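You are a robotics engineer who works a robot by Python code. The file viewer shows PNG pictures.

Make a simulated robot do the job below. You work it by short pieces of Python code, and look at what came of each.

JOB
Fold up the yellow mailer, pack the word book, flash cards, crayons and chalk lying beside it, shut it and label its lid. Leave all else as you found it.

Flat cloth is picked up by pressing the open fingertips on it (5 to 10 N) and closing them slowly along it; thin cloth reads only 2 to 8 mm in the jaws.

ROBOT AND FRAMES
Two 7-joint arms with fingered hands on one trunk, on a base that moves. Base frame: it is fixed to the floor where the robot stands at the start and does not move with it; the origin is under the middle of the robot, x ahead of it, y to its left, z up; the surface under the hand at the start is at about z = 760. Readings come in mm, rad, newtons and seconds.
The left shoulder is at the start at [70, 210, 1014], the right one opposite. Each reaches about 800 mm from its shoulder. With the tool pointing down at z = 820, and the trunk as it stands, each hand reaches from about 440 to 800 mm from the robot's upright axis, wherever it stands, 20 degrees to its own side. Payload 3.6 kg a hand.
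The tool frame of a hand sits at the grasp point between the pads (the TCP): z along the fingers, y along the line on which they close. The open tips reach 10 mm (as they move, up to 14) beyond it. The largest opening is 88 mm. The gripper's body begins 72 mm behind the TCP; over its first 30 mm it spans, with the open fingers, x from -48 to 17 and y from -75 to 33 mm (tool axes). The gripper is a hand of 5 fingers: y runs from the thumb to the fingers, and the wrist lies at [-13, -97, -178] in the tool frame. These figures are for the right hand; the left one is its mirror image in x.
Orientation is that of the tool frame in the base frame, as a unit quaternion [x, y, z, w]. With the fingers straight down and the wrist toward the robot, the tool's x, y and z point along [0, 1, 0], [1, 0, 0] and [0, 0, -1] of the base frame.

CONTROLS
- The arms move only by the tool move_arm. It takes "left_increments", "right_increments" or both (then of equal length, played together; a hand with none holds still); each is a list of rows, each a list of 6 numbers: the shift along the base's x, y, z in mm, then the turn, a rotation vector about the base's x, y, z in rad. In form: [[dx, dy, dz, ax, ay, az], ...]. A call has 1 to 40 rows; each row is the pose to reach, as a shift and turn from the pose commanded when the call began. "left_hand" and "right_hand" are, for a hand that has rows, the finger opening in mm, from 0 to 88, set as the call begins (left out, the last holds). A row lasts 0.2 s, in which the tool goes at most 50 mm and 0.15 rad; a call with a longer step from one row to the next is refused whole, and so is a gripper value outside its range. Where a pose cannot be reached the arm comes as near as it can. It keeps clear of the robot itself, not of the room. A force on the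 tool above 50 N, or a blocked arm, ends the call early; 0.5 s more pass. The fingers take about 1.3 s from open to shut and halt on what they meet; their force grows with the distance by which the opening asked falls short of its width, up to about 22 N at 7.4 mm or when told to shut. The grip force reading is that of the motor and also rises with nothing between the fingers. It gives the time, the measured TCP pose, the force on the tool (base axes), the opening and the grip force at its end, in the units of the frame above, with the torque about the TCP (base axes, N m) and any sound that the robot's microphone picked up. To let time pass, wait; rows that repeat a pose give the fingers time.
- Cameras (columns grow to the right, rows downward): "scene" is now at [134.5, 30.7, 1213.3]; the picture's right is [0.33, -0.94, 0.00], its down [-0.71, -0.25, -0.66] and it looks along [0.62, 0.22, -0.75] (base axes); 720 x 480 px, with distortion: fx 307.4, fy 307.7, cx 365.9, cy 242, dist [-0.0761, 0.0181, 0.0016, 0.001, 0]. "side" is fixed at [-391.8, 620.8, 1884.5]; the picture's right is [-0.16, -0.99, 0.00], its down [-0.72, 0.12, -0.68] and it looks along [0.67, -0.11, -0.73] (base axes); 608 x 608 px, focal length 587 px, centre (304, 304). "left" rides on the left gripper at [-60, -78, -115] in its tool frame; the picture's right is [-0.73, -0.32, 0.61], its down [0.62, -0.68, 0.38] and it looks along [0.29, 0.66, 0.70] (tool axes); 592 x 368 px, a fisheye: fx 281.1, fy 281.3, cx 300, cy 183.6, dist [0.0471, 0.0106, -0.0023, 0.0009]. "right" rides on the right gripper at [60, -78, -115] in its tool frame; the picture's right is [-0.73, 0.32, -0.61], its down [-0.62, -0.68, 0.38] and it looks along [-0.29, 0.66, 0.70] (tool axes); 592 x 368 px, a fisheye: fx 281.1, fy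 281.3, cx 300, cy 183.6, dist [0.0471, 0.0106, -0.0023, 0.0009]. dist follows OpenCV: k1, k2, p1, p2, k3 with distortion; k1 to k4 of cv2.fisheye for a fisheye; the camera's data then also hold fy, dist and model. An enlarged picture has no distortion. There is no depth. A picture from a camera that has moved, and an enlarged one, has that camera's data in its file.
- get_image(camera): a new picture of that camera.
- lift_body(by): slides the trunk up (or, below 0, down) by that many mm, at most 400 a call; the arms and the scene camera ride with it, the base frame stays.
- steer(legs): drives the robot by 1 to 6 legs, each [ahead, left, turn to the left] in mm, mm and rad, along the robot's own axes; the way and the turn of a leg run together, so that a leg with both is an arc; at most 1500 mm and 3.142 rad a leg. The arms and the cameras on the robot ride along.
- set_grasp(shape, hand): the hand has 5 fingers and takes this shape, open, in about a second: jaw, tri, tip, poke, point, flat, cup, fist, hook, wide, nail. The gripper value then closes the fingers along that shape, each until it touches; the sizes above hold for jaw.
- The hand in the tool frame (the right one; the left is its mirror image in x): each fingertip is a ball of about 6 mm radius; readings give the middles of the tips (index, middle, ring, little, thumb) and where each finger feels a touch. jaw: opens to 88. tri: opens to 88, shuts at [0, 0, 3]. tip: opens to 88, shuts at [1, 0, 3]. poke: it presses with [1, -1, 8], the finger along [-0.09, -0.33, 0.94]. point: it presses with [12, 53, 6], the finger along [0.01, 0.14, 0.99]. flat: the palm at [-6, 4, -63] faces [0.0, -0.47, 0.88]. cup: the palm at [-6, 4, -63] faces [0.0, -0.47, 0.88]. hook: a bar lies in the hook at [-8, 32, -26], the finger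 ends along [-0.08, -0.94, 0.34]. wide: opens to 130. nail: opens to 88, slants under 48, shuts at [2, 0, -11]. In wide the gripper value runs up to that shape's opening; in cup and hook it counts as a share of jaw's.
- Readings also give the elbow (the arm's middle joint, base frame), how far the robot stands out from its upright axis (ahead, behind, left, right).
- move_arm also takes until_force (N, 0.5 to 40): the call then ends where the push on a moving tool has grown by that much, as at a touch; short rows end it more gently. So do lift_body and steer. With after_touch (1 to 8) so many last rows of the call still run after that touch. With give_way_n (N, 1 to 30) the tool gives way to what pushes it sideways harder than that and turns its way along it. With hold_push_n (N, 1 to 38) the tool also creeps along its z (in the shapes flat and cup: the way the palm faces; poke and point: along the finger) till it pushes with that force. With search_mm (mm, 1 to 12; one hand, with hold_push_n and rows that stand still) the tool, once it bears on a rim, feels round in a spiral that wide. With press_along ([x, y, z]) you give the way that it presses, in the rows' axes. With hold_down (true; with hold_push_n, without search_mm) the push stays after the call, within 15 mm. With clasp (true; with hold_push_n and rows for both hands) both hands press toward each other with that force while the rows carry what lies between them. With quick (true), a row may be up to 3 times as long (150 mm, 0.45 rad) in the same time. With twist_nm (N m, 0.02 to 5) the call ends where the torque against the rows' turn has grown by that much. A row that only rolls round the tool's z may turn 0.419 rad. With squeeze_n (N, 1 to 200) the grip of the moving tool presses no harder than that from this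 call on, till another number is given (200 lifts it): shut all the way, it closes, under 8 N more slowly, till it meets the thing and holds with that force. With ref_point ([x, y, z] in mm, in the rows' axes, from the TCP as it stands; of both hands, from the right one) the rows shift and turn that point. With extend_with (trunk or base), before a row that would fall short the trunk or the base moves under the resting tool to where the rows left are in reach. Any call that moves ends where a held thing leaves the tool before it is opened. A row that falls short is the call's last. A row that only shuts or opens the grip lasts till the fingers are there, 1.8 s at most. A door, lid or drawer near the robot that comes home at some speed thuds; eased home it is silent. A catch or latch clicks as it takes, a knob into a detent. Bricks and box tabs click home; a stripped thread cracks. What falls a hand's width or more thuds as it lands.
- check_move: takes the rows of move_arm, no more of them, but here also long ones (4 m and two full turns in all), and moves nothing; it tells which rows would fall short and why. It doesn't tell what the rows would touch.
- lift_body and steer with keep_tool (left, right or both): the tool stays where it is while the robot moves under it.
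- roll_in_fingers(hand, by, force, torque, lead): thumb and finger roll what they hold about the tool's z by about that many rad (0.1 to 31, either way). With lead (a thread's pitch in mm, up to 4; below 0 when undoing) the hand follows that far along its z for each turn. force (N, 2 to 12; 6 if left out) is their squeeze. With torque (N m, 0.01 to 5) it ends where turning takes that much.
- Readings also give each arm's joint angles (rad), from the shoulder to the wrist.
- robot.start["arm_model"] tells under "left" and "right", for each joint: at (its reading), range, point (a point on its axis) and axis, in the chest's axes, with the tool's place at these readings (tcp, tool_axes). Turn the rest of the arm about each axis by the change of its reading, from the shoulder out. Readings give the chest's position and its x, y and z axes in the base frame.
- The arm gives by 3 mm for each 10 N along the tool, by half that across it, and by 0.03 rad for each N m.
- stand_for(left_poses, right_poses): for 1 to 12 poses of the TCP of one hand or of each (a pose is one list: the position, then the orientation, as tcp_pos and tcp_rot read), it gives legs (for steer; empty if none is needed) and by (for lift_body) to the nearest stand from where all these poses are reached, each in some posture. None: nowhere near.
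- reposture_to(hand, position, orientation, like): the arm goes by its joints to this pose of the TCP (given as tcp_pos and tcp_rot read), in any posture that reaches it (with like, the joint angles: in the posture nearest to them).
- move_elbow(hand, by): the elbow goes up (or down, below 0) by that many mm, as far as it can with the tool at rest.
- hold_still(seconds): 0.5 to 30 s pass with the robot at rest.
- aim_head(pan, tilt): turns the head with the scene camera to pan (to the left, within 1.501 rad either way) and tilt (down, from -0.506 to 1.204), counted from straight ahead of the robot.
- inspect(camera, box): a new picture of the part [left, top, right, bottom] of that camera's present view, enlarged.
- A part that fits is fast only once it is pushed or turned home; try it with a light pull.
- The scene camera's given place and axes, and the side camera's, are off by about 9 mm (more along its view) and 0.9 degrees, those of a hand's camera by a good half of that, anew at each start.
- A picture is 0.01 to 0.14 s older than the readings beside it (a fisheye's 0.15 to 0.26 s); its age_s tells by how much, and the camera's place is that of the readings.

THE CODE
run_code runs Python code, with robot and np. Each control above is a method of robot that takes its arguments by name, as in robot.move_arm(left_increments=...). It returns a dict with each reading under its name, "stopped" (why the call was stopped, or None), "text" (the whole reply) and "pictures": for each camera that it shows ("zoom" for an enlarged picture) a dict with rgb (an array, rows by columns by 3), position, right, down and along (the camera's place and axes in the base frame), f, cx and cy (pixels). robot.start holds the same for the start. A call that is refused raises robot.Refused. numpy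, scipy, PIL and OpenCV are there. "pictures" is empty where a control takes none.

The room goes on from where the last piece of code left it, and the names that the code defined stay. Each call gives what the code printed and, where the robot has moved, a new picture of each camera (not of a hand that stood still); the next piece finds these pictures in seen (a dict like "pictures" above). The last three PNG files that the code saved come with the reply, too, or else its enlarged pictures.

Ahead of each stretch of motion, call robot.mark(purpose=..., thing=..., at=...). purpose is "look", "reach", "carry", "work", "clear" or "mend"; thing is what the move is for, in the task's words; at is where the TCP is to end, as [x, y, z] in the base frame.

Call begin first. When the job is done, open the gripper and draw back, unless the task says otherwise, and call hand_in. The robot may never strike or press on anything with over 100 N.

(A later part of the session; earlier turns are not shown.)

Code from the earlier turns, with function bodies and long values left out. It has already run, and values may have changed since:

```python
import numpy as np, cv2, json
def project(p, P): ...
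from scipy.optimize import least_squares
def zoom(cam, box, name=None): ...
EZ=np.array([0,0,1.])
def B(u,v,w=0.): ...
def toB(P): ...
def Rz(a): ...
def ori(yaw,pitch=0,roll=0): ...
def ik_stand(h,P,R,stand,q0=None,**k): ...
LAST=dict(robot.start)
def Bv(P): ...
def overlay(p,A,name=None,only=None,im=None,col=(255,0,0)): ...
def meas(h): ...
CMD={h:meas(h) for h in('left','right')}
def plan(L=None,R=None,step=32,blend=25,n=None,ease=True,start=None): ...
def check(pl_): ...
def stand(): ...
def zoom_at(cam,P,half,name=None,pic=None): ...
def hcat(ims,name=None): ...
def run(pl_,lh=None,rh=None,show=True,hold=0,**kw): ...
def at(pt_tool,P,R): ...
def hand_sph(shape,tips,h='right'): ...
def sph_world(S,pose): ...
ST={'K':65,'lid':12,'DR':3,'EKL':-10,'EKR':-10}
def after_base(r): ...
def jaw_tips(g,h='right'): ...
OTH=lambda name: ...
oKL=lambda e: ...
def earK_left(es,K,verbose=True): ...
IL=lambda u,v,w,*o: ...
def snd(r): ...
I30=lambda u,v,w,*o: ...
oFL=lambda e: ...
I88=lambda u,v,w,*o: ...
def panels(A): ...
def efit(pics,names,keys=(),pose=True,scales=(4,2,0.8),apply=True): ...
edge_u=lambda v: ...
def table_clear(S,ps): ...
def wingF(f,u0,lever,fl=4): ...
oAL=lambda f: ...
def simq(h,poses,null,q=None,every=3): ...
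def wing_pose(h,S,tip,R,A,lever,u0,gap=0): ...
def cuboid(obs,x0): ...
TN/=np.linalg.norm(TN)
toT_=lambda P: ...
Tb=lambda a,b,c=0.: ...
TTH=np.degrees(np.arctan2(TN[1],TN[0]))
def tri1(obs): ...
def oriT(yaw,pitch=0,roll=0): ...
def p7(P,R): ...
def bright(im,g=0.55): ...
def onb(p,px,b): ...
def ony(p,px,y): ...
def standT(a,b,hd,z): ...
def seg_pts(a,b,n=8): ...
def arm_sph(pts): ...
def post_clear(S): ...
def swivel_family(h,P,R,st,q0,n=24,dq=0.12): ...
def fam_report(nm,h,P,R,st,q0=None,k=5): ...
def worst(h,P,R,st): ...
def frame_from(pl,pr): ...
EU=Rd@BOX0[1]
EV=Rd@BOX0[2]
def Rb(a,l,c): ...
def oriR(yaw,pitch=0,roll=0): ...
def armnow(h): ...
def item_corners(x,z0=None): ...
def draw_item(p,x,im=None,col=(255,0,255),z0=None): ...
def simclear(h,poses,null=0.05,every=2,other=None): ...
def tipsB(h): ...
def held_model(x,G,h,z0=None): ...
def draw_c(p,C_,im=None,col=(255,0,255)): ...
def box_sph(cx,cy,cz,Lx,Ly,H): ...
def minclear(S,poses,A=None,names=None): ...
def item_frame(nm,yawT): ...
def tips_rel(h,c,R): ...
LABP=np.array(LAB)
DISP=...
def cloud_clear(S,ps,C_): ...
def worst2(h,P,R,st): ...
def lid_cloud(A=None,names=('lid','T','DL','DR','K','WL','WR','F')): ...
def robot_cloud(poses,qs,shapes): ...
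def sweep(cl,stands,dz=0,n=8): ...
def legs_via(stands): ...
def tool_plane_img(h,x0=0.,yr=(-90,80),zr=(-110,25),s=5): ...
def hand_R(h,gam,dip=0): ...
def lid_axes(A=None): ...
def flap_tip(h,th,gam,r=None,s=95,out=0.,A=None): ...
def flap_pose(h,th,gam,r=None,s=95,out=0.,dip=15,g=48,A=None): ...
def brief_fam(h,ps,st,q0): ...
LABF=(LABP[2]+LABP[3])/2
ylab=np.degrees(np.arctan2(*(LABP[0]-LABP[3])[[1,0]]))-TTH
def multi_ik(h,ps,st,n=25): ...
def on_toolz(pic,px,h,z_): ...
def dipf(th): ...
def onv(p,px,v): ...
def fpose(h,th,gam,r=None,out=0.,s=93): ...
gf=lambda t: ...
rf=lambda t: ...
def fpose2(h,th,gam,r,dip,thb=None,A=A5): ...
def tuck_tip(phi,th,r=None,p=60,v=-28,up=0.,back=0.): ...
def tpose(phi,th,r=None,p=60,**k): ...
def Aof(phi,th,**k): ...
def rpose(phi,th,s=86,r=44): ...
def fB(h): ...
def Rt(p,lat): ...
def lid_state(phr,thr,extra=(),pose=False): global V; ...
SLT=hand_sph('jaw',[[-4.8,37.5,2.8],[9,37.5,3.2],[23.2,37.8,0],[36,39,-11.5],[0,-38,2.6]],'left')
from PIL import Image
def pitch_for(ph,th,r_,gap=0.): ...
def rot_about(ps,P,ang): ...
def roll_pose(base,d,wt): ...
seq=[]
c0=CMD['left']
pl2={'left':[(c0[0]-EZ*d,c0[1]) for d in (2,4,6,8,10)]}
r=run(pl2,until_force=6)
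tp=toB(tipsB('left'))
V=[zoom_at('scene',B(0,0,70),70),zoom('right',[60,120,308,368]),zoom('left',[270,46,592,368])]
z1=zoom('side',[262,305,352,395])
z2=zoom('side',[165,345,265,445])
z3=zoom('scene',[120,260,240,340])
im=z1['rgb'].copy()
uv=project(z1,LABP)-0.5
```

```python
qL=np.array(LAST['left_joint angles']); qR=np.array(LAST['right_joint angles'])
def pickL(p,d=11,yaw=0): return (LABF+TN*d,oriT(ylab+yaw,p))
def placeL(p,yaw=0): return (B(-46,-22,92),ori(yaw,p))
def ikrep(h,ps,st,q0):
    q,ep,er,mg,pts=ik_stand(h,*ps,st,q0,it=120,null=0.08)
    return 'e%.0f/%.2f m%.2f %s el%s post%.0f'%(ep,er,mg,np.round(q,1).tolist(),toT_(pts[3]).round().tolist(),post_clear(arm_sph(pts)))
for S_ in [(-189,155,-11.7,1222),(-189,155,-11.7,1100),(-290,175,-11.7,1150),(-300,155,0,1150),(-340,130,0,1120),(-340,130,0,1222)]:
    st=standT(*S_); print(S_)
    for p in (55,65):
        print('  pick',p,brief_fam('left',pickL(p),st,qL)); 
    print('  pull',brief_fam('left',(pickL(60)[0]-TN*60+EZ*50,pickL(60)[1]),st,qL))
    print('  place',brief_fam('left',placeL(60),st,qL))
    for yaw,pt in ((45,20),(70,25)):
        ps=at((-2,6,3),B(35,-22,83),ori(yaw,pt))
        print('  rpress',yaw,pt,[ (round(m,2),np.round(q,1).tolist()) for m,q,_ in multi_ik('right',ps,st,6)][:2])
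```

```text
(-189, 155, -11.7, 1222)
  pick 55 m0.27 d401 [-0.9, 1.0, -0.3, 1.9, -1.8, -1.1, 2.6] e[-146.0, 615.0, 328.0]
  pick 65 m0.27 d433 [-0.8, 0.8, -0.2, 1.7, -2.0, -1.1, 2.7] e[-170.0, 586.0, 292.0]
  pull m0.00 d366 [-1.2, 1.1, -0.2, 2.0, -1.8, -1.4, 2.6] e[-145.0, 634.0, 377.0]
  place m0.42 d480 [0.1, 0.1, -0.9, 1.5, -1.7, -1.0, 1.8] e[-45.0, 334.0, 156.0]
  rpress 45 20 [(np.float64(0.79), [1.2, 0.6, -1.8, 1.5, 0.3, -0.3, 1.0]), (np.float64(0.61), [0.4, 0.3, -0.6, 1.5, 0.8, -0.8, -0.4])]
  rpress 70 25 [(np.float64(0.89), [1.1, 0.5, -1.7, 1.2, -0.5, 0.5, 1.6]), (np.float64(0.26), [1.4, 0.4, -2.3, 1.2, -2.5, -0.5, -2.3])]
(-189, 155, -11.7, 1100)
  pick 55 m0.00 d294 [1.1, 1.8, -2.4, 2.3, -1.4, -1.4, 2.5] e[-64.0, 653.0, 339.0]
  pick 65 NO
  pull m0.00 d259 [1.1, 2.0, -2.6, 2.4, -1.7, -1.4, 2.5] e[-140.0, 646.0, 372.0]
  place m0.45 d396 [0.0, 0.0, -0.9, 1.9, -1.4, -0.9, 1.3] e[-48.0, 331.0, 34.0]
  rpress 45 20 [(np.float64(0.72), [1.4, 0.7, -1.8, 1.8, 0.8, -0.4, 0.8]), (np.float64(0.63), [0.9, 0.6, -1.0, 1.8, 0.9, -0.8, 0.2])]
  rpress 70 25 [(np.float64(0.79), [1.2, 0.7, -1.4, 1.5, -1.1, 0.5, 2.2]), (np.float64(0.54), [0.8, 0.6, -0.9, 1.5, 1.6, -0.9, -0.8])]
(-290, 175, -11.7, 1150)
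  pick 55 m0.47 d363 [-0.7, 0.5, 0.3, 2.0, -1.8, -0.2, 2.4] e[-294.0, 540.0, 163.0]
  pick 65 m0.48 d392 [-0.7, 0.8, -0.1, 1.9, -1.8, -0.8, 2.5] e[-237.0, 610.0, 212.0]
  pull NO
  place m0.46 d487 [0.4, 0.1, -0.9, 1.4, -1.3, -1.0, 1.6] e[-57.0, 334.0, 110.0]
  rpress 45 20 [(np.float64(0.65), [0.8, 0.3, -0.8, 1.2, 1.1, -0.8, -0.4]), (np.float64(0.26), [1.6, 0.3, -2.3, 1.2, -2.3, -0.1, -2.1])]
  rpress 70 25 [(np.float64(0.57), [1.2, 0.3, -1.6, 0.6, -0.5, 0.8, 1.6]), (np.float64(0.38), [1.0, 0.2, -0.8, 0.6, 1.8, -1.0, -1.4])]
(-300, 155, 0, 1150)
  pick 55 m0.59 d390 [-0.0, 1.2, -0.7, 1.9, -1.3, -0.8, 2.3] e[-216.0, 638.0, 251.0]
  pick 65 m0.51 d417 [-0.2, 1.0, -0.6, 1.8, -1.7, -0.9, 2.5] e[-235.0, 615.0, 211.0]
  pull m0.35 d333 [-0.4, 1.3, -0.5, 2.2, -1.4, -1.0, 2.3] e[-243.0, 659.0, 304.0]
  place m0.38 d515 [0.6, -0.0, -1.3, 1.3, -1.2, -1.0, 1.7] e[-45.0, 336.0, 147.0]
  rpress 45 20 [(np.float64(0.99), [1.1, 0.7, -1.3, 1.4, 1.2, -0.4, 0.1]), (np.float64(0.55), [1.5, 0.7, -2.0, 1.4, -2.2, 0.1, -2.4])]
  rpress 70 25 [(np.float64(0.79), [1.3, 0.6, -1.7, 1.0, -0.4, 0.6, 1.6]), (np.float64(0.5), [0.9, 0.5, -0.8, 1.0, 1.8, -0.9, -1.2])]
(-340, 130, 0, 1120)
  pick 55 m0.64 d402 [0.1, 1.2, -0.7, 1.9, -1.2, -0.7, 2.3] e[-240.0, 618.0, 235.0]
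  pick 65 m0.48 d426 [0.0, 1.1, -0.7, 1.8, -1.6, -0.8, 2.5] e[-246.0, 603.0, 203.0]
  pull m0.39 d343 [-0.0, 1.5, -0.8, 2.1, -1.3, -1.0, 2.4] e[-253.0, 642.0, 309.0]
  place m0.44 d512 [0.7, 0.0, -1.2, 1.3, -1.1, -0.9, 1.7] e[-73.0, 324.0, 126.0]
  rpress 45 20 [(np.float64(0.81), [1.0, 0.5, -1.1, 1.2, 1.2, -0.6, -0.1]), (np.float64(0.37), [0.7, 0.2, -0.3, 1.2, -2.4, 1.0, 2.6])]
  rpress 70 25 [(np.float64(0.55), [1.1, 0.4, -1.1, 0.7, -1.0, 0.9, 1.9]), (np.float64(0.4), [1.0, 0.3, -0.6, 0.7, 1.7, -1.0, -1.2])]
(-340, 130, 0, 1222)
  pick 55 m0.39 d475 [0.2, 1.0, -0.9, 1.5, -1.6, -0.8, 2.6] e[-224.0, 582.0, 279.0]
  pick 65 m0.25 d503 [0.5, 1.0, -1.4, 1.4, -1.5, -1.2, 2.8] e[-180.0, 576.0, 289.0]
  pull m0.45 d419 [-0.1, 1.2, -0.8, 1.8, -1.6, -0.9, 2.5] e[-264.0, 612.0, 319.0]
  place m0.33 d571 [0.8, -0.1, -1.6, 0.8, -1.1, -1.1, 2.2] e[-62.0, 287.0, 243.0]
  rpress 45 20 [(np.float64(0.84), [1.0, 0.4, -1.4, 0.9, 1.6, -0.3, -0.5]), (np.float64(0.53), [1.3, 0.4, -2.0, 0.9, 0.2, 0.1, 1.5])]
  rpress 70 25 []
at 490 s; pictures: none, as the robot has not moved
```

```python
def pressR(u,w=83,yaw=90,pt=0,v=-22): return (B(u,v,w),ori(yaw,pt))
def bestfam(h,ps,st,q0,sg):
    F_=swivel_family(h,*ps,st,q0,n=12,dq=0.2); F_=[f for f in F_ if f[0][5]*sg>-0.1]
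    if not F_: return 'NO'
    b=max(F_,key=lambda f:f[2]); return 'm%.2f d%.0f %s'%(b[2],np.linalg.norm(b[1][5]-b[1][1]),np.round(b[0],1).tolist())
qP=np.array([0.2,1.0,-0.9,1.5,-1.6,-0.8,2.6])
for S_ in [(-300,140,0,1222),(-310,120,3,1222),(-290,110,0,1222),(-310,140,0,1160)]:
    st=standT(*S_); print(S_)
    for p in (55,62): print('  pick',p,bestfam('left',pickL(p),st,qP,-1))
    print('  pull',bestfam('left',(pickL(60)[0]-TN*70+EZ*30,pickL(60)[1]),st,qP,-1))
    print('  place',bestfam('left',placeL(60),st,qP,-1))
    for u in (25,-45): print('  rpress',u,bestfam('right',pressR(u),st,qR,1),'| neg',bestfam('right',pressR(u),st,np.array([1.0,0.5,-1.0,1.2,1.6,-0.8,-0.8]),-1))
```

```text
(-300, 140, 0, 1222)
  pick 55 m0.45 d451 [0.0, 1.0, -0.8, 1.6, -1.6, -0.8, 2.5]
  pick 62 m0.35 d471 [0.2, 1.0, -1.1, 1.5, -1.6, -1.1, 2.7]
  pull m0.44 d411 [-0.4, 1.1, -0.5, 1.8, -1.7, -0.9, 2.6]
  place m0.36 d552 [0.6, -0.0, -1.3, 1.0, -1.4, -1.0, 2.0]
  rpress 25 NO | neg NO
  rpress -45 m0.63 d546 [1.3, 0.5, -1.8, 1.1, -0.9, 0.8, 1.9] | neg m0.63 d546 [1.3, 0.5, -1.8, 1.1, 2.2, -0.8, -1.2]
(-310, 120, 3, 1222)
  pick 55 m0.38 d468 [0.2, 1.0, -1.0, 1.6, -1.6, -0.8, 2.6]
  pick 62 m0.28 d486 [0.4, 1.0, -1.4, 1.4, -1.5, -1.1, 2.7]
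  pull m0.39 d425 [-0.1, 1.1, -0.8, 1.8, -1.7, -1.0, 2.6]
  place m0.36 d556 [0.7, -0.0, -1.5, 1.0, -1.2, -1.0, 2.1]
  rpress 25 NO | neg NO
  rpress -45 m0.65 d546 [1.3, 0.5, -1.8, 1.1, -0.9, 0.8, 2.0] | neg m0.64 d546 [1.3, 0.5, -1.8, 1.1, 2.2, -0.8, -1.2]
(-290, 110, 0, 1222)
  pick 55 m0.34 d457 [0.0, 1.1, -0.9, 1.6, -1.6, -0.9, 2.7]
  pick 62 m0.26 d477 [0.3, 1.1, -1.3, 1.5, -1.6, -1.1, 2.7]
  pull m0.35 d419 [-0.3, 1.2, -0.7, 1.8, -1.7, -1.1, 2.7]
  place m0.44 d532 [0.5, 0.1, -1.3, 1.2, -1.4, -1.0, 2.0]
  rpress 25 m0.16 d601 [1.2, 0.1, -1.6, 0.2, -0.9, 1.1, 1.6] | neg m0.19 d601 [1.2, 0.1, -1.1, 0.2, 1.7, -1.2, -1.5]
  rpress -45 m0.69 d538 [1.3, 0.5, -1.9, 1.1, -1.0, 0.7, 2.0] | neg m0.68 d538 [1.3, 0.5, -1.8, 1.1, 2.2, -0.7, -1.1]
(-310, 140, 0, 1160)
  pick 55 m0.67 d408 [-0.3, 0.8, -0.2, 1.8, -1.6, -0.4, 2.3]
  pick 62 m0.48 d426 [-0.0, 1.1, -0.7, 1.8, -1.6, -0.9, 2.5]
  pull m0.47 d363 [-0.6, 1.1, -0.3, 2.0, -1.6, -0.9, 2.4]
  place m0.42 d519 [0.6, 0.0, -1.2, 1.2, -1.2, -1.0, 1.8]
  rpress 25 NO | neg NO
  rpress -45 m0.59 d537 [1.5, 0.5, -2.0, 1.1, -0.8, 0.8, 2.0] | neg m0.56 d537 [1.5, 0.5, -1.9, 1.1, 2.3, -0.8, -1.2]
at 490 s; pictures: none, as the robot has not moved
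```

```python
NS=(-290,125,0.)
def to_now(ps,S_=NS):
    """pose in the present stand that the base move carries to ps"""
    x,y,h0=LAST['robot x, y, heading']; o0=np.array([x,y,0]); o1=Tb(S_[0],S_[1])*[1,1,0]; Rm=Rz(h0-np.radians(TTH+S_[2]))
    return (o0+Rm@(ps[0]-o1),Rm@ps[1])
PRE=(LABF-TN*55+EZ*100,oriT(ylab,58)); Lw=to_now(PRE); print(toT_(Lw[0]))
c0=CMD['left']; cR=CMD['right']
WL=[(c0[0]+EZ*55-EU*5,c0[1]),(B(-40,110,190),Rt(25,12)),Lw]
Rw_final=(B(-20,-170,190),ori(62,5)); Rw=to_now(Rw_final); print(toT_(Rw[0]))
WR=[(cR[0]+EU*6-EV*12+EZ*4,cR[1]),(cR[0]+EU*4-EV*70+EZ*60,cR[1]),Rw]
pl2=plan(L=WL,R=WR,step=36,blend=30); print(len(pl2['left']))
simclear('left',pl2['left']); simclear('right',pl2['right'],every=3)
ST.update(K=89.3,lid=91.2,T=87,DL=88,DR=88)
SR88=hand_sph('jaw',LAST['right_fingertips'],'right')
minclear(SR88,pl2['right'][:9],names=['K','WR','SR','lid']); minclear(SLT,pl2['left'][:9],names=['K','WL','SL','lid','F'])
print([cloud_clear(SLT,ps,DISP) for ps in pl2['left'][-6:]])
c=check(pl2)
```

```text
[286.3 415.6 174.2]
[ 320.4 -199.4  191.7]
17
0 [280.0, 26.0, 108.0] e0 m0.33 [1.0, 0.5, -1.5, 1.8, 0.5, -1.1, 1.7] elbow [176.0, 413.0, 301.0] poster 174
2 [279.0, 39.0, 151.0] e0 m0.26 [1.1, 0.5, -1.5, 2.0, 0.5, -1.2, 1.8] elbow [192.0, 426.0, 336.0] poster 164
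4 [290.0, 87.0, 169.0] e0 m0.20 [1.1, 0.7, -1.6, 2.1, 0.3, -1.2, 1.8] elbow [186.0, 464.0, 356.0] poster 144
6 [301.0, 138.0, 184.0] e0 m0.15 [1.1, 0.8, -1.6, 2.2, 0.0, -1.3, 1.8] elbow [163.0, 505.0, 354.0] poster 130
8 [303.0, 196.0, 189.0] e0 m0.18 [0.9, 1.0, -1.5, 2.3, -0.3, -1.2, 1.7] elbow [114.0, 555.0, 343.0] poster 140
10 [298.0, 262.0, 185.0] e0 m0.16 [0.6, 1.2, -1.4, 2.4, -0.6, -1.1, 1.9] elbow [59.0, 601.0, 356.0] poster 158
12 [293.0, 329.0, 180.0] e0 m0.22 [0.4, 1.4, -1.3, 2.3, -1.0, -1.1, 2.1] elbow [22.0, 627.0, 385.0] poster 175
14 [288.0, 387.0, 176.0] e0 m0.28 [0.2, 1.5, -1.3, 2.2, -1.3, -1.1, 2.4] elbow [6.0, 637.0, 406.0] poster 168
16 [286.0, 416.0, 174.0] e0 m0.21 [0.1, 1.5, -1.2, 2.1, -1.4, -1.2, 2.5] elbow [0.0, 639.0, 411.0] poster 144
0 [353.0, -84.0, 58.0] e0 m0.55 [1.1, 0.5, -2.0, 0.8, 0.2, 0.8, 2.2] elbow [59.0, -239.0, 335.0] poster 788
3 [347.0, -136.0, 106.0] e0 m0.56 [1.2, 0.7, -1.9, 0.9, -0.0, 0.8, 2.3] elbow [36.0, -279.0, 359.0] poster 788
6 [339.0, -158.0, 132.0] e0 m0.64 [1.3, 0.8, -1.9, 1.1, -0.2, 0.8, 2.3] elbow [21.0, -303.0, 390.0] poster 788
9 [333.0, -172.0, 153.0] e0 m0.67 [1.4, 0.9, -1.9, 1.2, -0.5, 0.7, 2.3] elbow [6.0, -320.0, 418.0] poster 788
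12 [326.0, -187.0, 174.0] e0 m0.62 [1.5, 0.9, -1.9, 1.4, -0.8, 0.6, 2.4] elbow [-10.0, -333.0, 440.0] poster 788
15 [321.0, -198.0, 190.0] e0 m0.55 [1.6, 1.0, -1.9, 1.5, -1.1, 0.6, 2.4] elbow [-26.0, -342.0, 449.0] poster 788
16 [320.0, -199.0, 192.0] e0 m0.54 [1.5, 1.0, -1.9, 1.5, -1.1, 0.6, 2.5] elbow [-28.0, -343.0, 448.0] poster 788
0:K 7 | 1:WR 9 | 2:WR 22 | 3:WR 44 | 4:WR 58 | 5:WR 66 | 6:WR 74 | 7:WR 81 | 8:WR 89
0:lid 12 | 1:lid 34 | 2:lid 57 | 3:lid 71 | 4:F 78 | 5:F 82 | 6:F 86 | 7:SL 87 | 8:WL 88
['133 thumb0', '105 thumb0', '82 thumb0', '68 thumb0', '63 thumb0', '60 thumb0']
check: every row is in reach
left fingertips at the last pose, as now bent (base frame): [[524.0, 425.0, 964.0], [525.0, 439.0, 965.0], [522.0, 453.0, 965.0], [513.0, 465.0, 973.0], [484.0, 429.0, 902.0]]
right fingertips at the last pose, as now bent (base frame): [[708.0, -114.0, 957.0], [720.0, -121.0, 955.0], [733.0, -129.0, 960.0], [740.0, -139.0, 975.0], [656.0, -198.0, 949.0]]
at 490 s; pictures: scene, side
```

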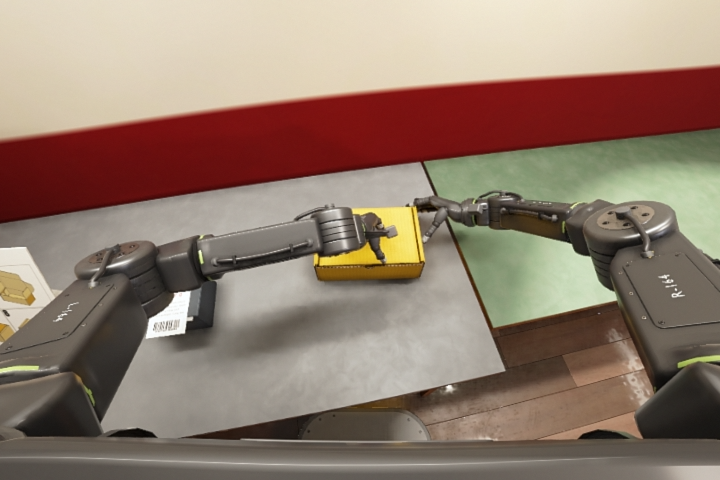

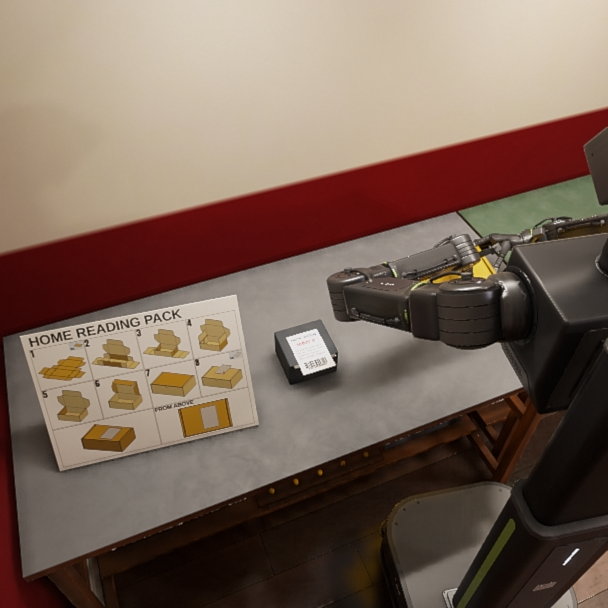

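```python
robot.mark(purpose='clear',thing='mailer lid',at=[float(x) for x in Lw[0]])
r=run(pl2)
V=[zoom_at('scene',B(0,0,60),60),zoom('right',[0,0,592,368]),zoom_at('side',B(0,0,60),60)]
hcat([V[0]['rgb'],V[1]['rgb'],V[2]['rgb']],'c4_j.png')
```

```text
t=494.3 stop=None
 left B[-95.9 357.3 172.8] F[-1.7  0.7  0.3] gap 59.1 gf 0.0 q[0.53, 1.48, -1.62, 2.09, -1.37, -1.23, 2.5]
 right B[  32.  -241.9  193.4] F[ 0.1 -0.2  0.6] gap 88.8 gf 0.2 q[1.8, 0.95, -2.23, 1.54, -0.82, 0.49, 2.3]
   left off target [ 3.8 -1.2  0.3] rot 0.005
   right off target [0.1 1.3 3.4] rot 0.005
at 494 s; pictures: scene, right, left, side, c4_j.png
```

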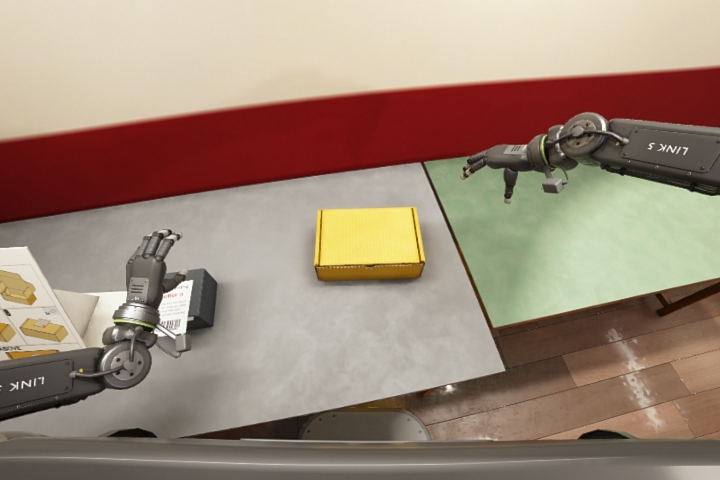

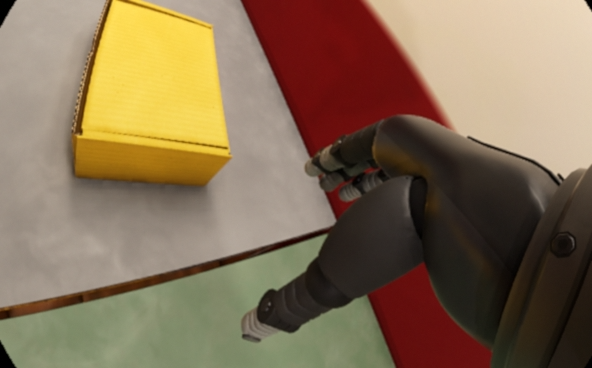

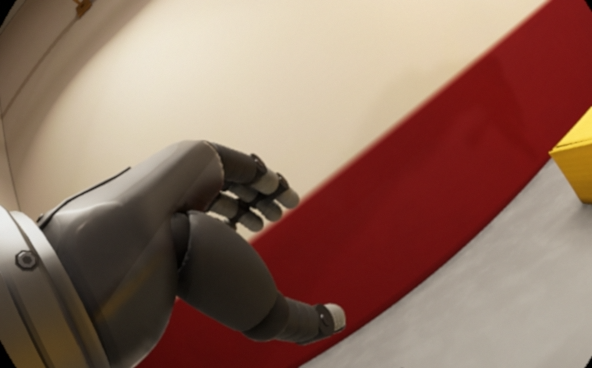

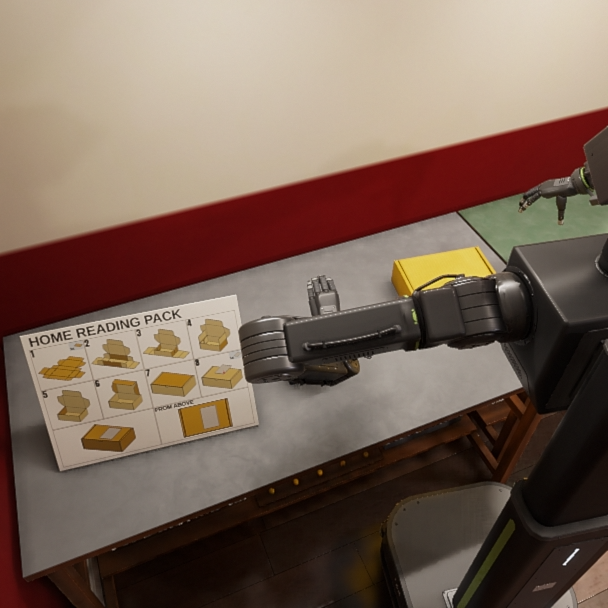

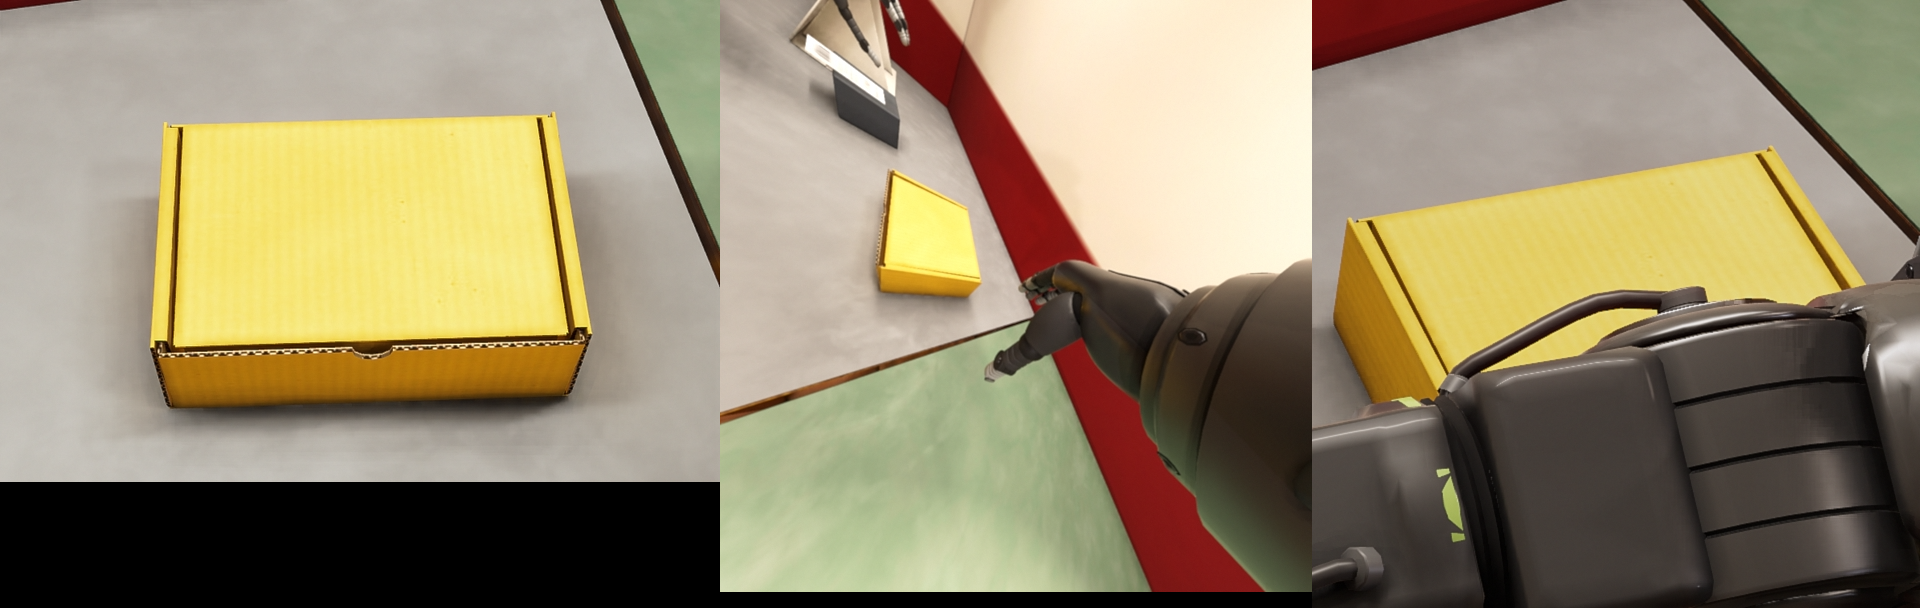

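```python
V=[zoom_at('scene',B(0,0,60),60),zoom('right',[40,0,260,220]),zoom_at('side',B(0,0,60),60)]
efit(V[:2],['K','F','WL','WR','SL','SR','lid'],keys=('K','lid','F'),pose=True,apply=False)
efit(V[1:2],['K','F','WL','WR','SL','SR','lid'],keys=('K','lid','F'),pose=True,apply=False)
hcat([V[1]['rgb'],overlay(V[1],ST,only=['lid','F','WR','SR','SL']),overlay(V[0],ST,only=['lid','F','SR','SL'])],'c4_k.png')
cl=robot_cloud({h:meas(h) for h in('left','right')},{h:np.array(LAST[h+'_joint angles']) for h in('left','right')},{'left':SLT,'right':SR88})
Pn=panels(ST); BOXC=Bv(np.array([[u,v,w] for u in np.linspace(-82,80,9) for v in np.linspace(-120,120,13) for w in (0,38,77)]))
sweep(cl,[NS]); print(legs_via([NS]))
```

```text
efit {'du': 2.27, 'dv': -1.85, 'dth': -0.35, 'K': -62.25, 'lid': 91.2, 'F': 85.1} inliers 212/264
efit {'du': 2.44, 'dv': 0.03, 'dth': -0.45, 'K': 88.71, 'lid': 91.2, 'F': 83.97} inliers 112/132
left e0 m0.21 [0.3, 1.5, -1.4, 2.1, -1.4, -1.2, 2.5] elbow [  4.8 638.  411.8]
right e0 m0.55 [1.6, 1.0, -1.9, 1.5, -1.1, 0.6, 2.5] elbow [ -26.6 -341.7  455.6]
[-202.  153.] -10 left post 145 box 251 disp 60 | right post 765 box 132 disp 571 base front 36 trestle 117
[-215.  150.] -9 left post 142 box 261 disp 60 | right post 753 box 127 disp 560 base front 21 trestle 124
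[-228.  146.] -7 left post 140 box 272 disp 60 | right post 742 box 123 disp 549 base front 7 trestle 130
[-240.  143.] -6 left post 136 box 284 disp 60 | right post 730 box 120 disp 538 base front -8 trestle 137
[-253.  139.] -4 left post 135 box 296 disp 60 | right post 719 box 117 disp 527 base front -23 trestle 143
[-265.  134.] -3 left post 137 box 309 disp 65 | right post 709 box 114 disp 517 base front -38 trestle 150
[-278.  130.] -1 left post 142 box 321 disp 75 | right post 698 box 112 disp 507 base front -52 trestle 156
[-290.  125.] 0 left post 151 box 333 disp 89 | right post 687 box 112 disp 497 base front -67 trestle 163
[[-97.50279675793597, -40.434747612655386, 0.20434878652409327]]
at 494 s; pictures: c4_k.png
```

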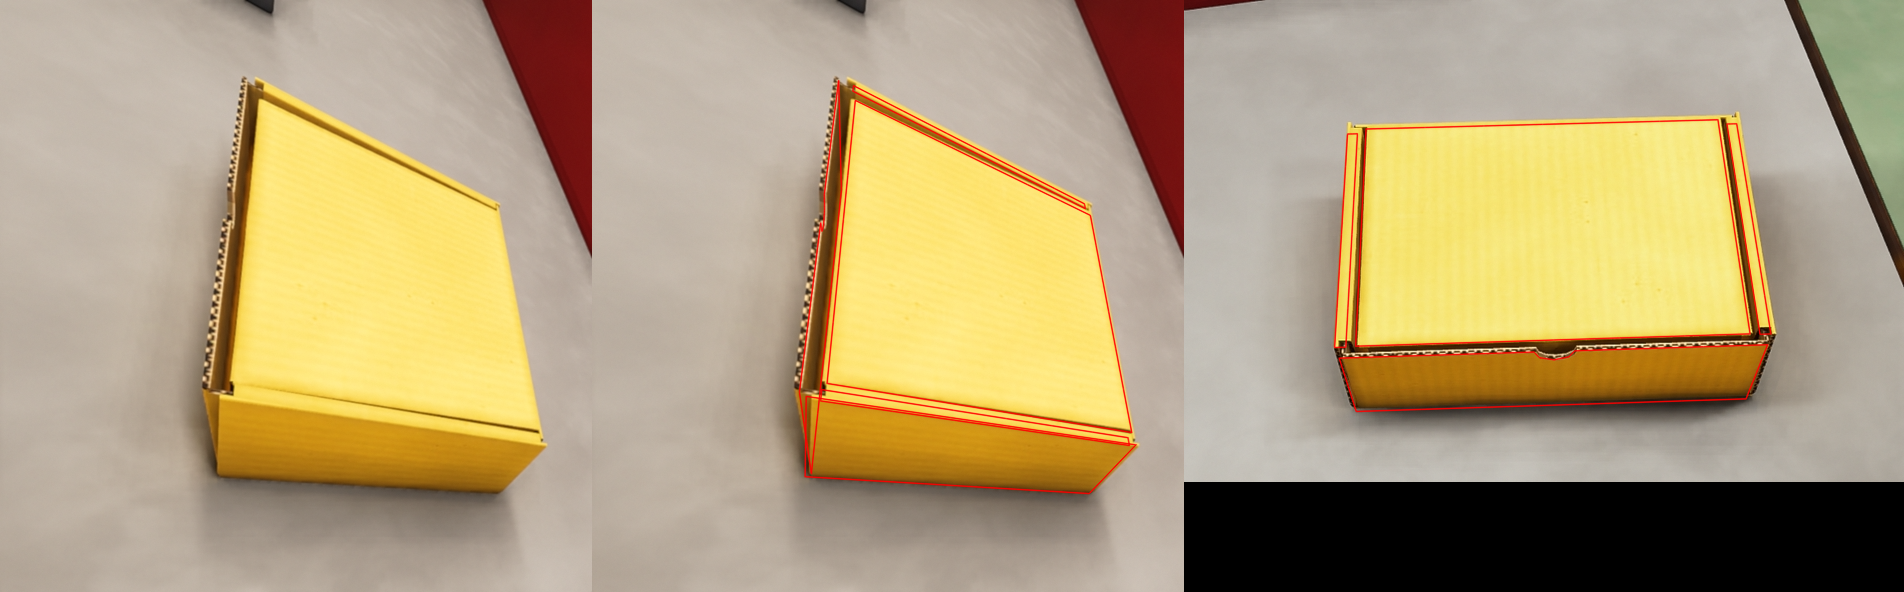

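```python
robot.mark(purpose='reach',thing='label',at=[float(x) for x in PRE[0]])
r=robot.steer(legs=legs_via([NS])); after_base(r)
print(toT_(np.r_[LAST['robot x, y, heading'][:2],0]),np.degrees(LAST['robot x, y, heading'][2])-TTH); armnow('left'); armnow('right')
V=[zoom_at('scene',LABP.mean(0),60),zoom('left',[200,100,592,368]),zoom_at('side',LABP.mean(0),60)]
ims=[]
for p in V:
    im=p['rgb'].copy(); uv=project(p,LABP)-0.5; cv2.polylines(im,[(np.clip(uv,-1e4,1e4)*16).astype(np.int32)],True,(255,0,0),1,cv2.LINE_AA,4); ims.append(im)
hcat(ims,'c4_l.png')
```

```text
t=496.3 stop=None
 left B[-265.3  389.2  172. ] F[-0.5  0.5  0.6] gap 59.1 gf 0.0 q[0.53, 1.48, -1.62, 2.09, -1.37, -1.23, 2.5]
 right B[ -21.7 -171.1  193.1] F[-0.7 -0.2  0.2] gap 88.8 gf 0.0 q[1.8, 0.95, -2.23, 1.55, -0.82, 0.49, 2.3]
[-287.   124.1 -760.5] 0.03731178373150179
left tcp [127.7 472.3 173.7] elbow [-193.8  640.8  410. ] poster 234 chest z 1224.3
right tcp [ 279.  -119.7  194.8] elbow [ -21.5 -320.8  490.8] poster 767 chest z 1224.3
at 496 s; pictures: scene, right, left, side, c4_l.png
```

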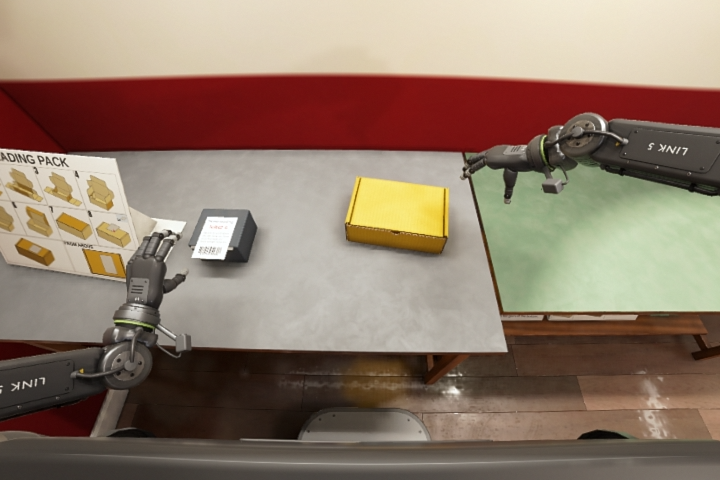

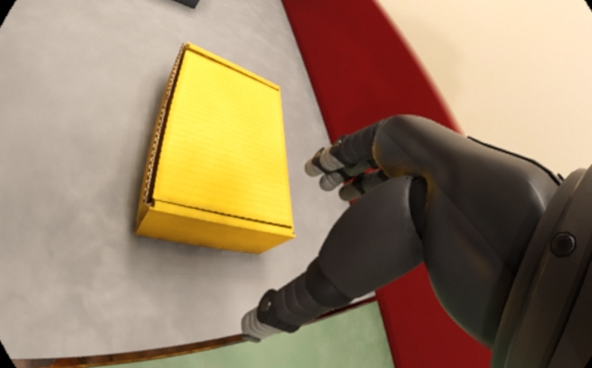

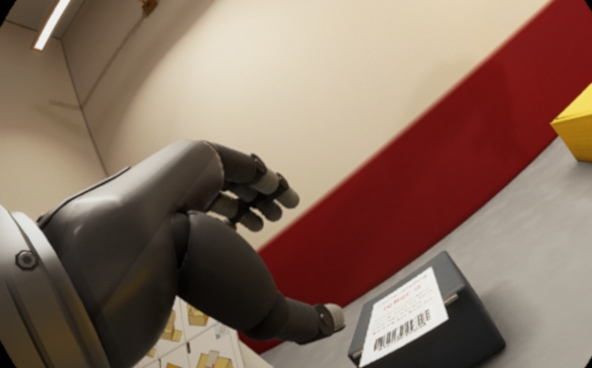

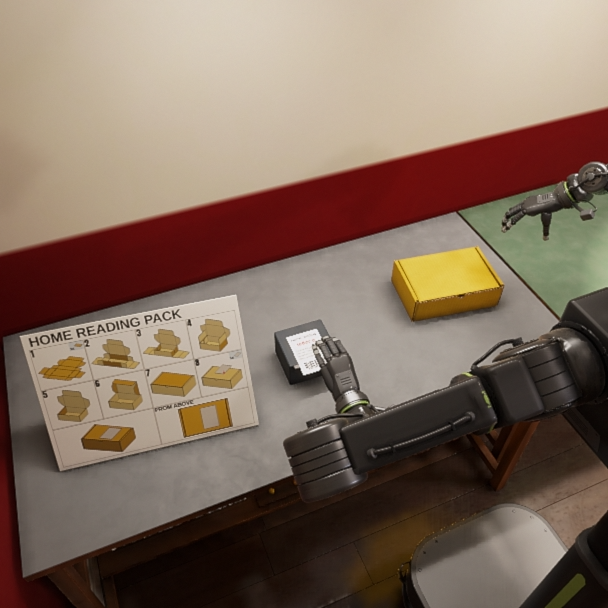

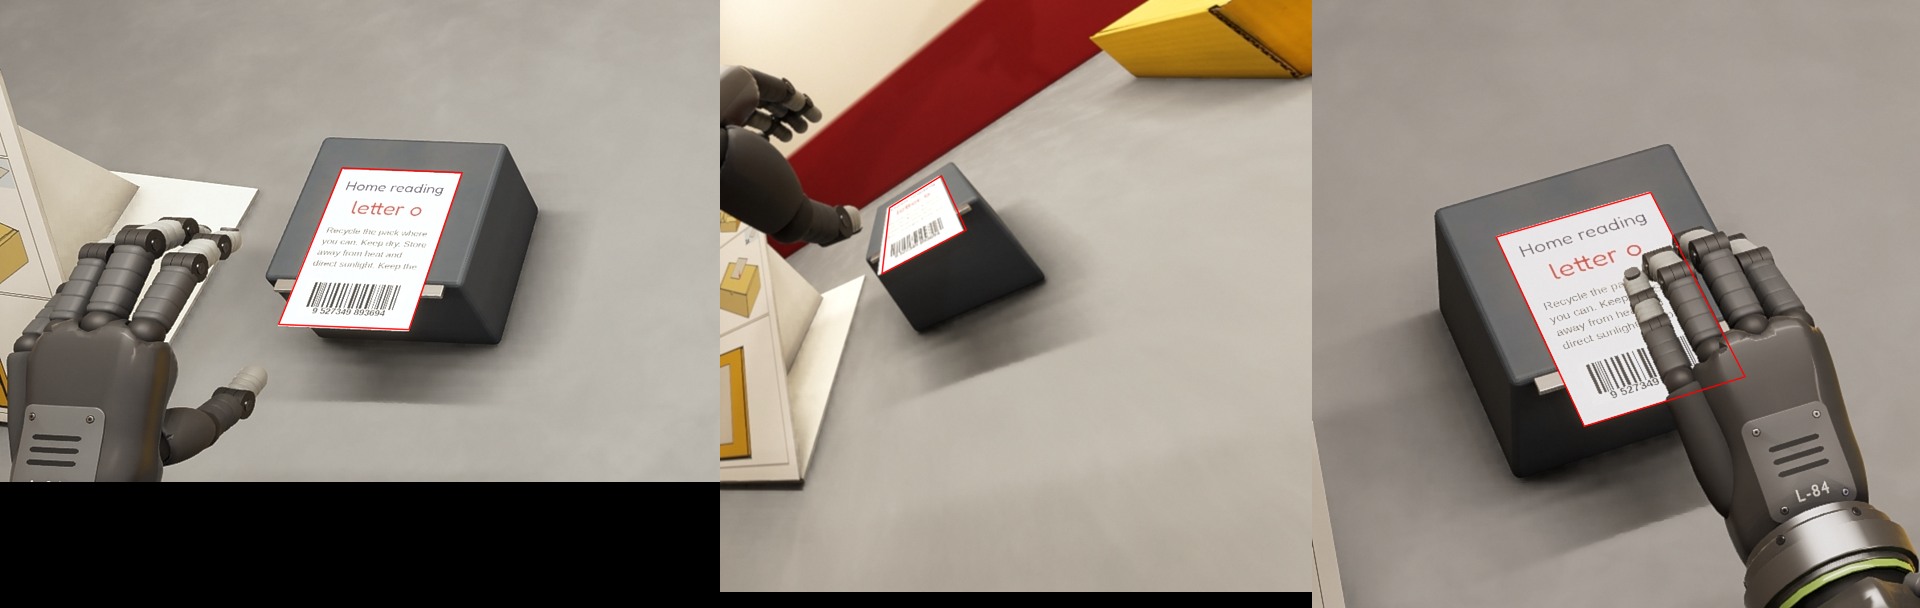

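```python
V=[zoom('scene',[180,215,255,265]),zoom('left',[340,250,475,368]),zoom('side',[280,345,345,400])]
def grid(p):
    im=p['rgb'].copy(); uv=project(p,LABP)-0.5; cv2.polylines(im,[(np.clip(uv,-1e4,1e4)*16).astype(np.int32)],True,(255,0,0),1,cv2.LINE_AA,4); return im
for i,p in enumerate(V): print(p['rgb'].shape); Image.fromarray(grid(p)).save('c4_m%d.png'%i)
print(toT_(LABP))
```

```text
(482, 720, 3)
(592, 592, 3)
(608, 608, 3)
[[292.8 510.2  75.4]
 [289.8 433.8  75.2]
 [176.2 438.4  74. ]
 [179.  514.4  74.3]]
at 496 s; pictures: c4_m0.png, c4_m1.png, c4_m2.png
```

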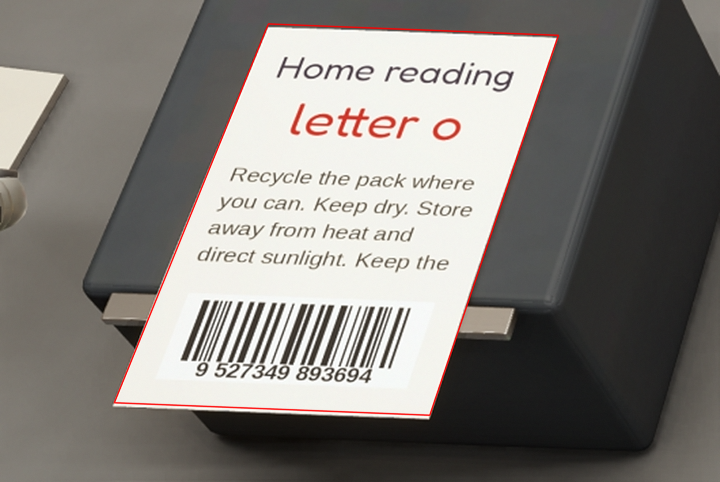

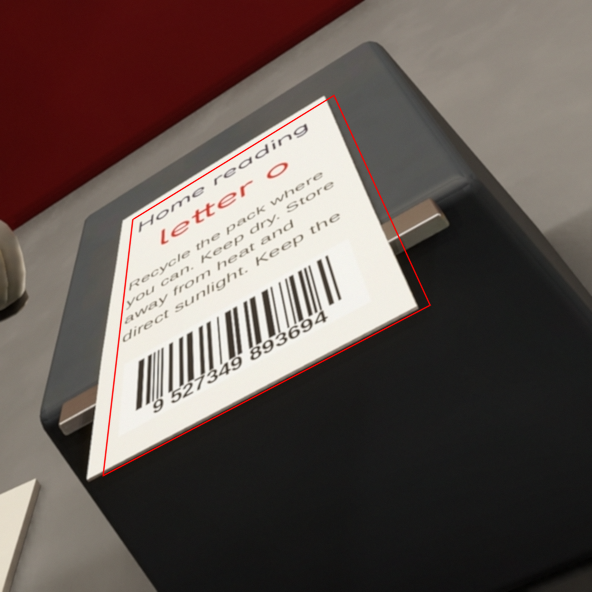

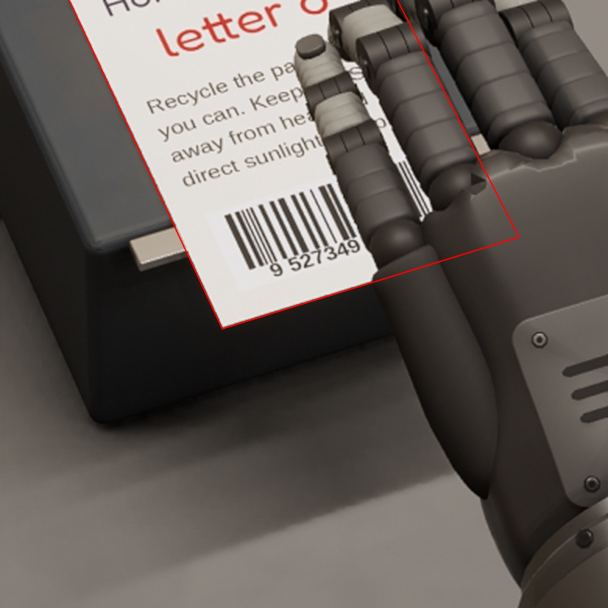

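```python
sc=[(268,25),(556,37),(431,419),(113,406),(103,321),(512,336)]; lc=[(123,221),(325,96),(417,309),(87,479),(59,428),(446,221)]
def tri2(pa,ua,pb,ub):
    A=np.zeros((3,3)); b=np.zeros(3); Ls=[]
    for p,u in((pa,ua),(pb,ub)):
        d=p['along']+p['right']*(u[0]-p['cx'])/p['f']+p['down']*(u[1]-p['cy'])/p['f']; d=d/np.linalg.norm(d); M=np.eye(3)-np.outer(d,d); A+=M; b+=M@p['position']; Ls.append((M,p['position']))
    X=np.linalg.solve(A,b); return X,2*np.linalg.norm(Ls[0][0]@(X-Ls[0][1]))
for a,b in zip(sc,lc):
    X,e=tri2(V[0],a,V[1],b); print(toT_(X),round(e,1))
# pose from the hand camera alone (114 x 76)
def labfit(p,uv,L=114.,Wd=76.,x0=None):
    loc=np.array([[L/2,Wd/2,0],[L/2,-Wd/2,0],[-L/2,-Wd/2,0],[-L/2,Wd/2,0]])
    def pts(x): return Tb(*x[:3])+loc@(Rz(np.radians(TTH+x[3]))).T
    s=least_squares(lambda x:(project(p,pts(x))-np.array(uv[:4])).ravel(),[234,474,75,-2]); print(np.round(s.x,1),np.round(s.fun,1)); return pts(s.x),s.x
PL,xl=labfit(V[1],lc); PS,xs=labfit(V[0],sc); print(toT_(PL))
```

```text
[292.3 511.6  76.1] 3.2
[289.2 435.1  76.1] 2.2
[176.1 439.6  73.7] 2.8
[177.4 515.5  75.5] 3.2
[201.5 526.3  75.1] 3.9
[200.3 426.5  72.4] 2.7
[229.9 475.7  77.5  -2.2] [ 1.7  1.1  1.3  1.  -0.8 -2.5 -1.   1.5]
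[231.4 472.1  78.3  -1.8] [-0.5  1.9  1.9 -0.7 -0.9 -1.6 -0.4  0.5]
[[288.3 511.6  77.5]
 [285.4 435.6  77.5]
 [171.5 439.9  77.5]
 [174.4 515.9  77.5]]
at 496 s; pictures: none, as the robot has not moved
```

```python
for h in('left','right'): CMD[h]=meas(h)
RG=oriT(-2.1,63); G=(Tb(187,477.5,76),RG)
S24=hand_sph('jaw',jaw_tips(26,'left'),'left')
pl2=plan(L=[(Tb(130,477,92),RG),(Tb(152,478.5,78),RG),G],step=24,blend=14)
print(len(pl2['left'])); simclear('left',pl2['left'])
LC=np.array([Tb(a,b,75) for a in np.arange(175,290,3) for b in np.arange(439,516,3)])
print([cloud_clear(S24,ps,LC) for ps in pl2['left']])
W_=toT_(sph_world(S24,G)[:,:3]); print('lowest',(W_[:,2]-S24[:,3]).min())
c=check(pl2)
if 'every row' in c['text']:
    robot.mark(purpose='reach',thing='label',at=[float(x) for x in G[0]])
    r=run(pl2,lh=26)
    print(toT_(meas('left')[0]),toT_(tipsB('left')))
    V=[zoom('scene',[150,205,270,285]),zoom('left',[220,130,420,330]),zoom('side',[275,325,365,415])]
    hcat([grid(p) for p in V],'c4_n.png')
```

```text
8
0 [128.0, 473.0, 162.0] e0 m0.17 [0.4, 1.4, -1.5, 2.0, -1.4, -1.2, 2.5] elbow [-190.0, 634.0, 400.0] poster 225
2 [129.0, 475.0, 121.0] e0 m0.16 [0.1, 1.3, -1.2, 1.8, -1.5, -1.2, 2.6] elbow [-197.0, 621.0, 355.0] poster 206
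4 [141.0, 478.0, 85.0] e0 m0.25 [-0.0, 1.1, -1.0, 1.7, -1.7, -1.2, 2.7] elbow [-212.0, 600.0, 309.0] poster 182
6 [178.0, 478.0, 76.0] e0 m0.29 [0.0, 1.0, -0.9, 1.5, -1.7, -1.1, 2.7] elbow [-201.0, 585.0, 287.0] poster 155
7 [187.0, 478.0, 76.0] e0 m0.29 [0.0, 1.0, -0.9, 1.5, -1.7, -1.0, 2.7] elbow [-196.0, 582.0, 284.0] poster 149
['81 thumb0', '66 thumb0', '53 thumb0', '45 thumb0', '29 middle6', '13 middle6', '11 thumb0', '9 thumb1']
lowest 22.400000000000006
check: every row is in reach
left fingertips at the last pose, as now bent (base frame): [[407.0, 465.0, 868.0], [405.0, 479.0, 869.0], [400.0, 492.0, 870.0], [387.0, 502.0, 876.0], [373.0, 462.0, 802.0]]
t=498.4 stop=None
 left B[-206.8  404.5   74.6] F[ 0.4  0.2 -0.7] gap 26.6 gf 0.0 q[0.32, 1.09, -1.34, 1.53, -1.56, -1.2, 2.7]
 right B[ -21.5 -171.3  193. ] F[ 0.  -0.6 -0.1] gap 88.8 gf 0.0 q[1.8, 0.95, -2.23, 1.55, -0.82, 0.49, 2.3]
   left off target [0.8 0.7 0.3] rot 0.006
[187.9 478.1  76.3] [[198.7 472.2  91.9]
 [200.4 487.1  91.9]
 [197.9 500.7  93.7]
 [190.  512.5  99.5]
 [182.1 478.   57.8]]
at 498 s; pictures: scene, left, side, c4_n.png
```

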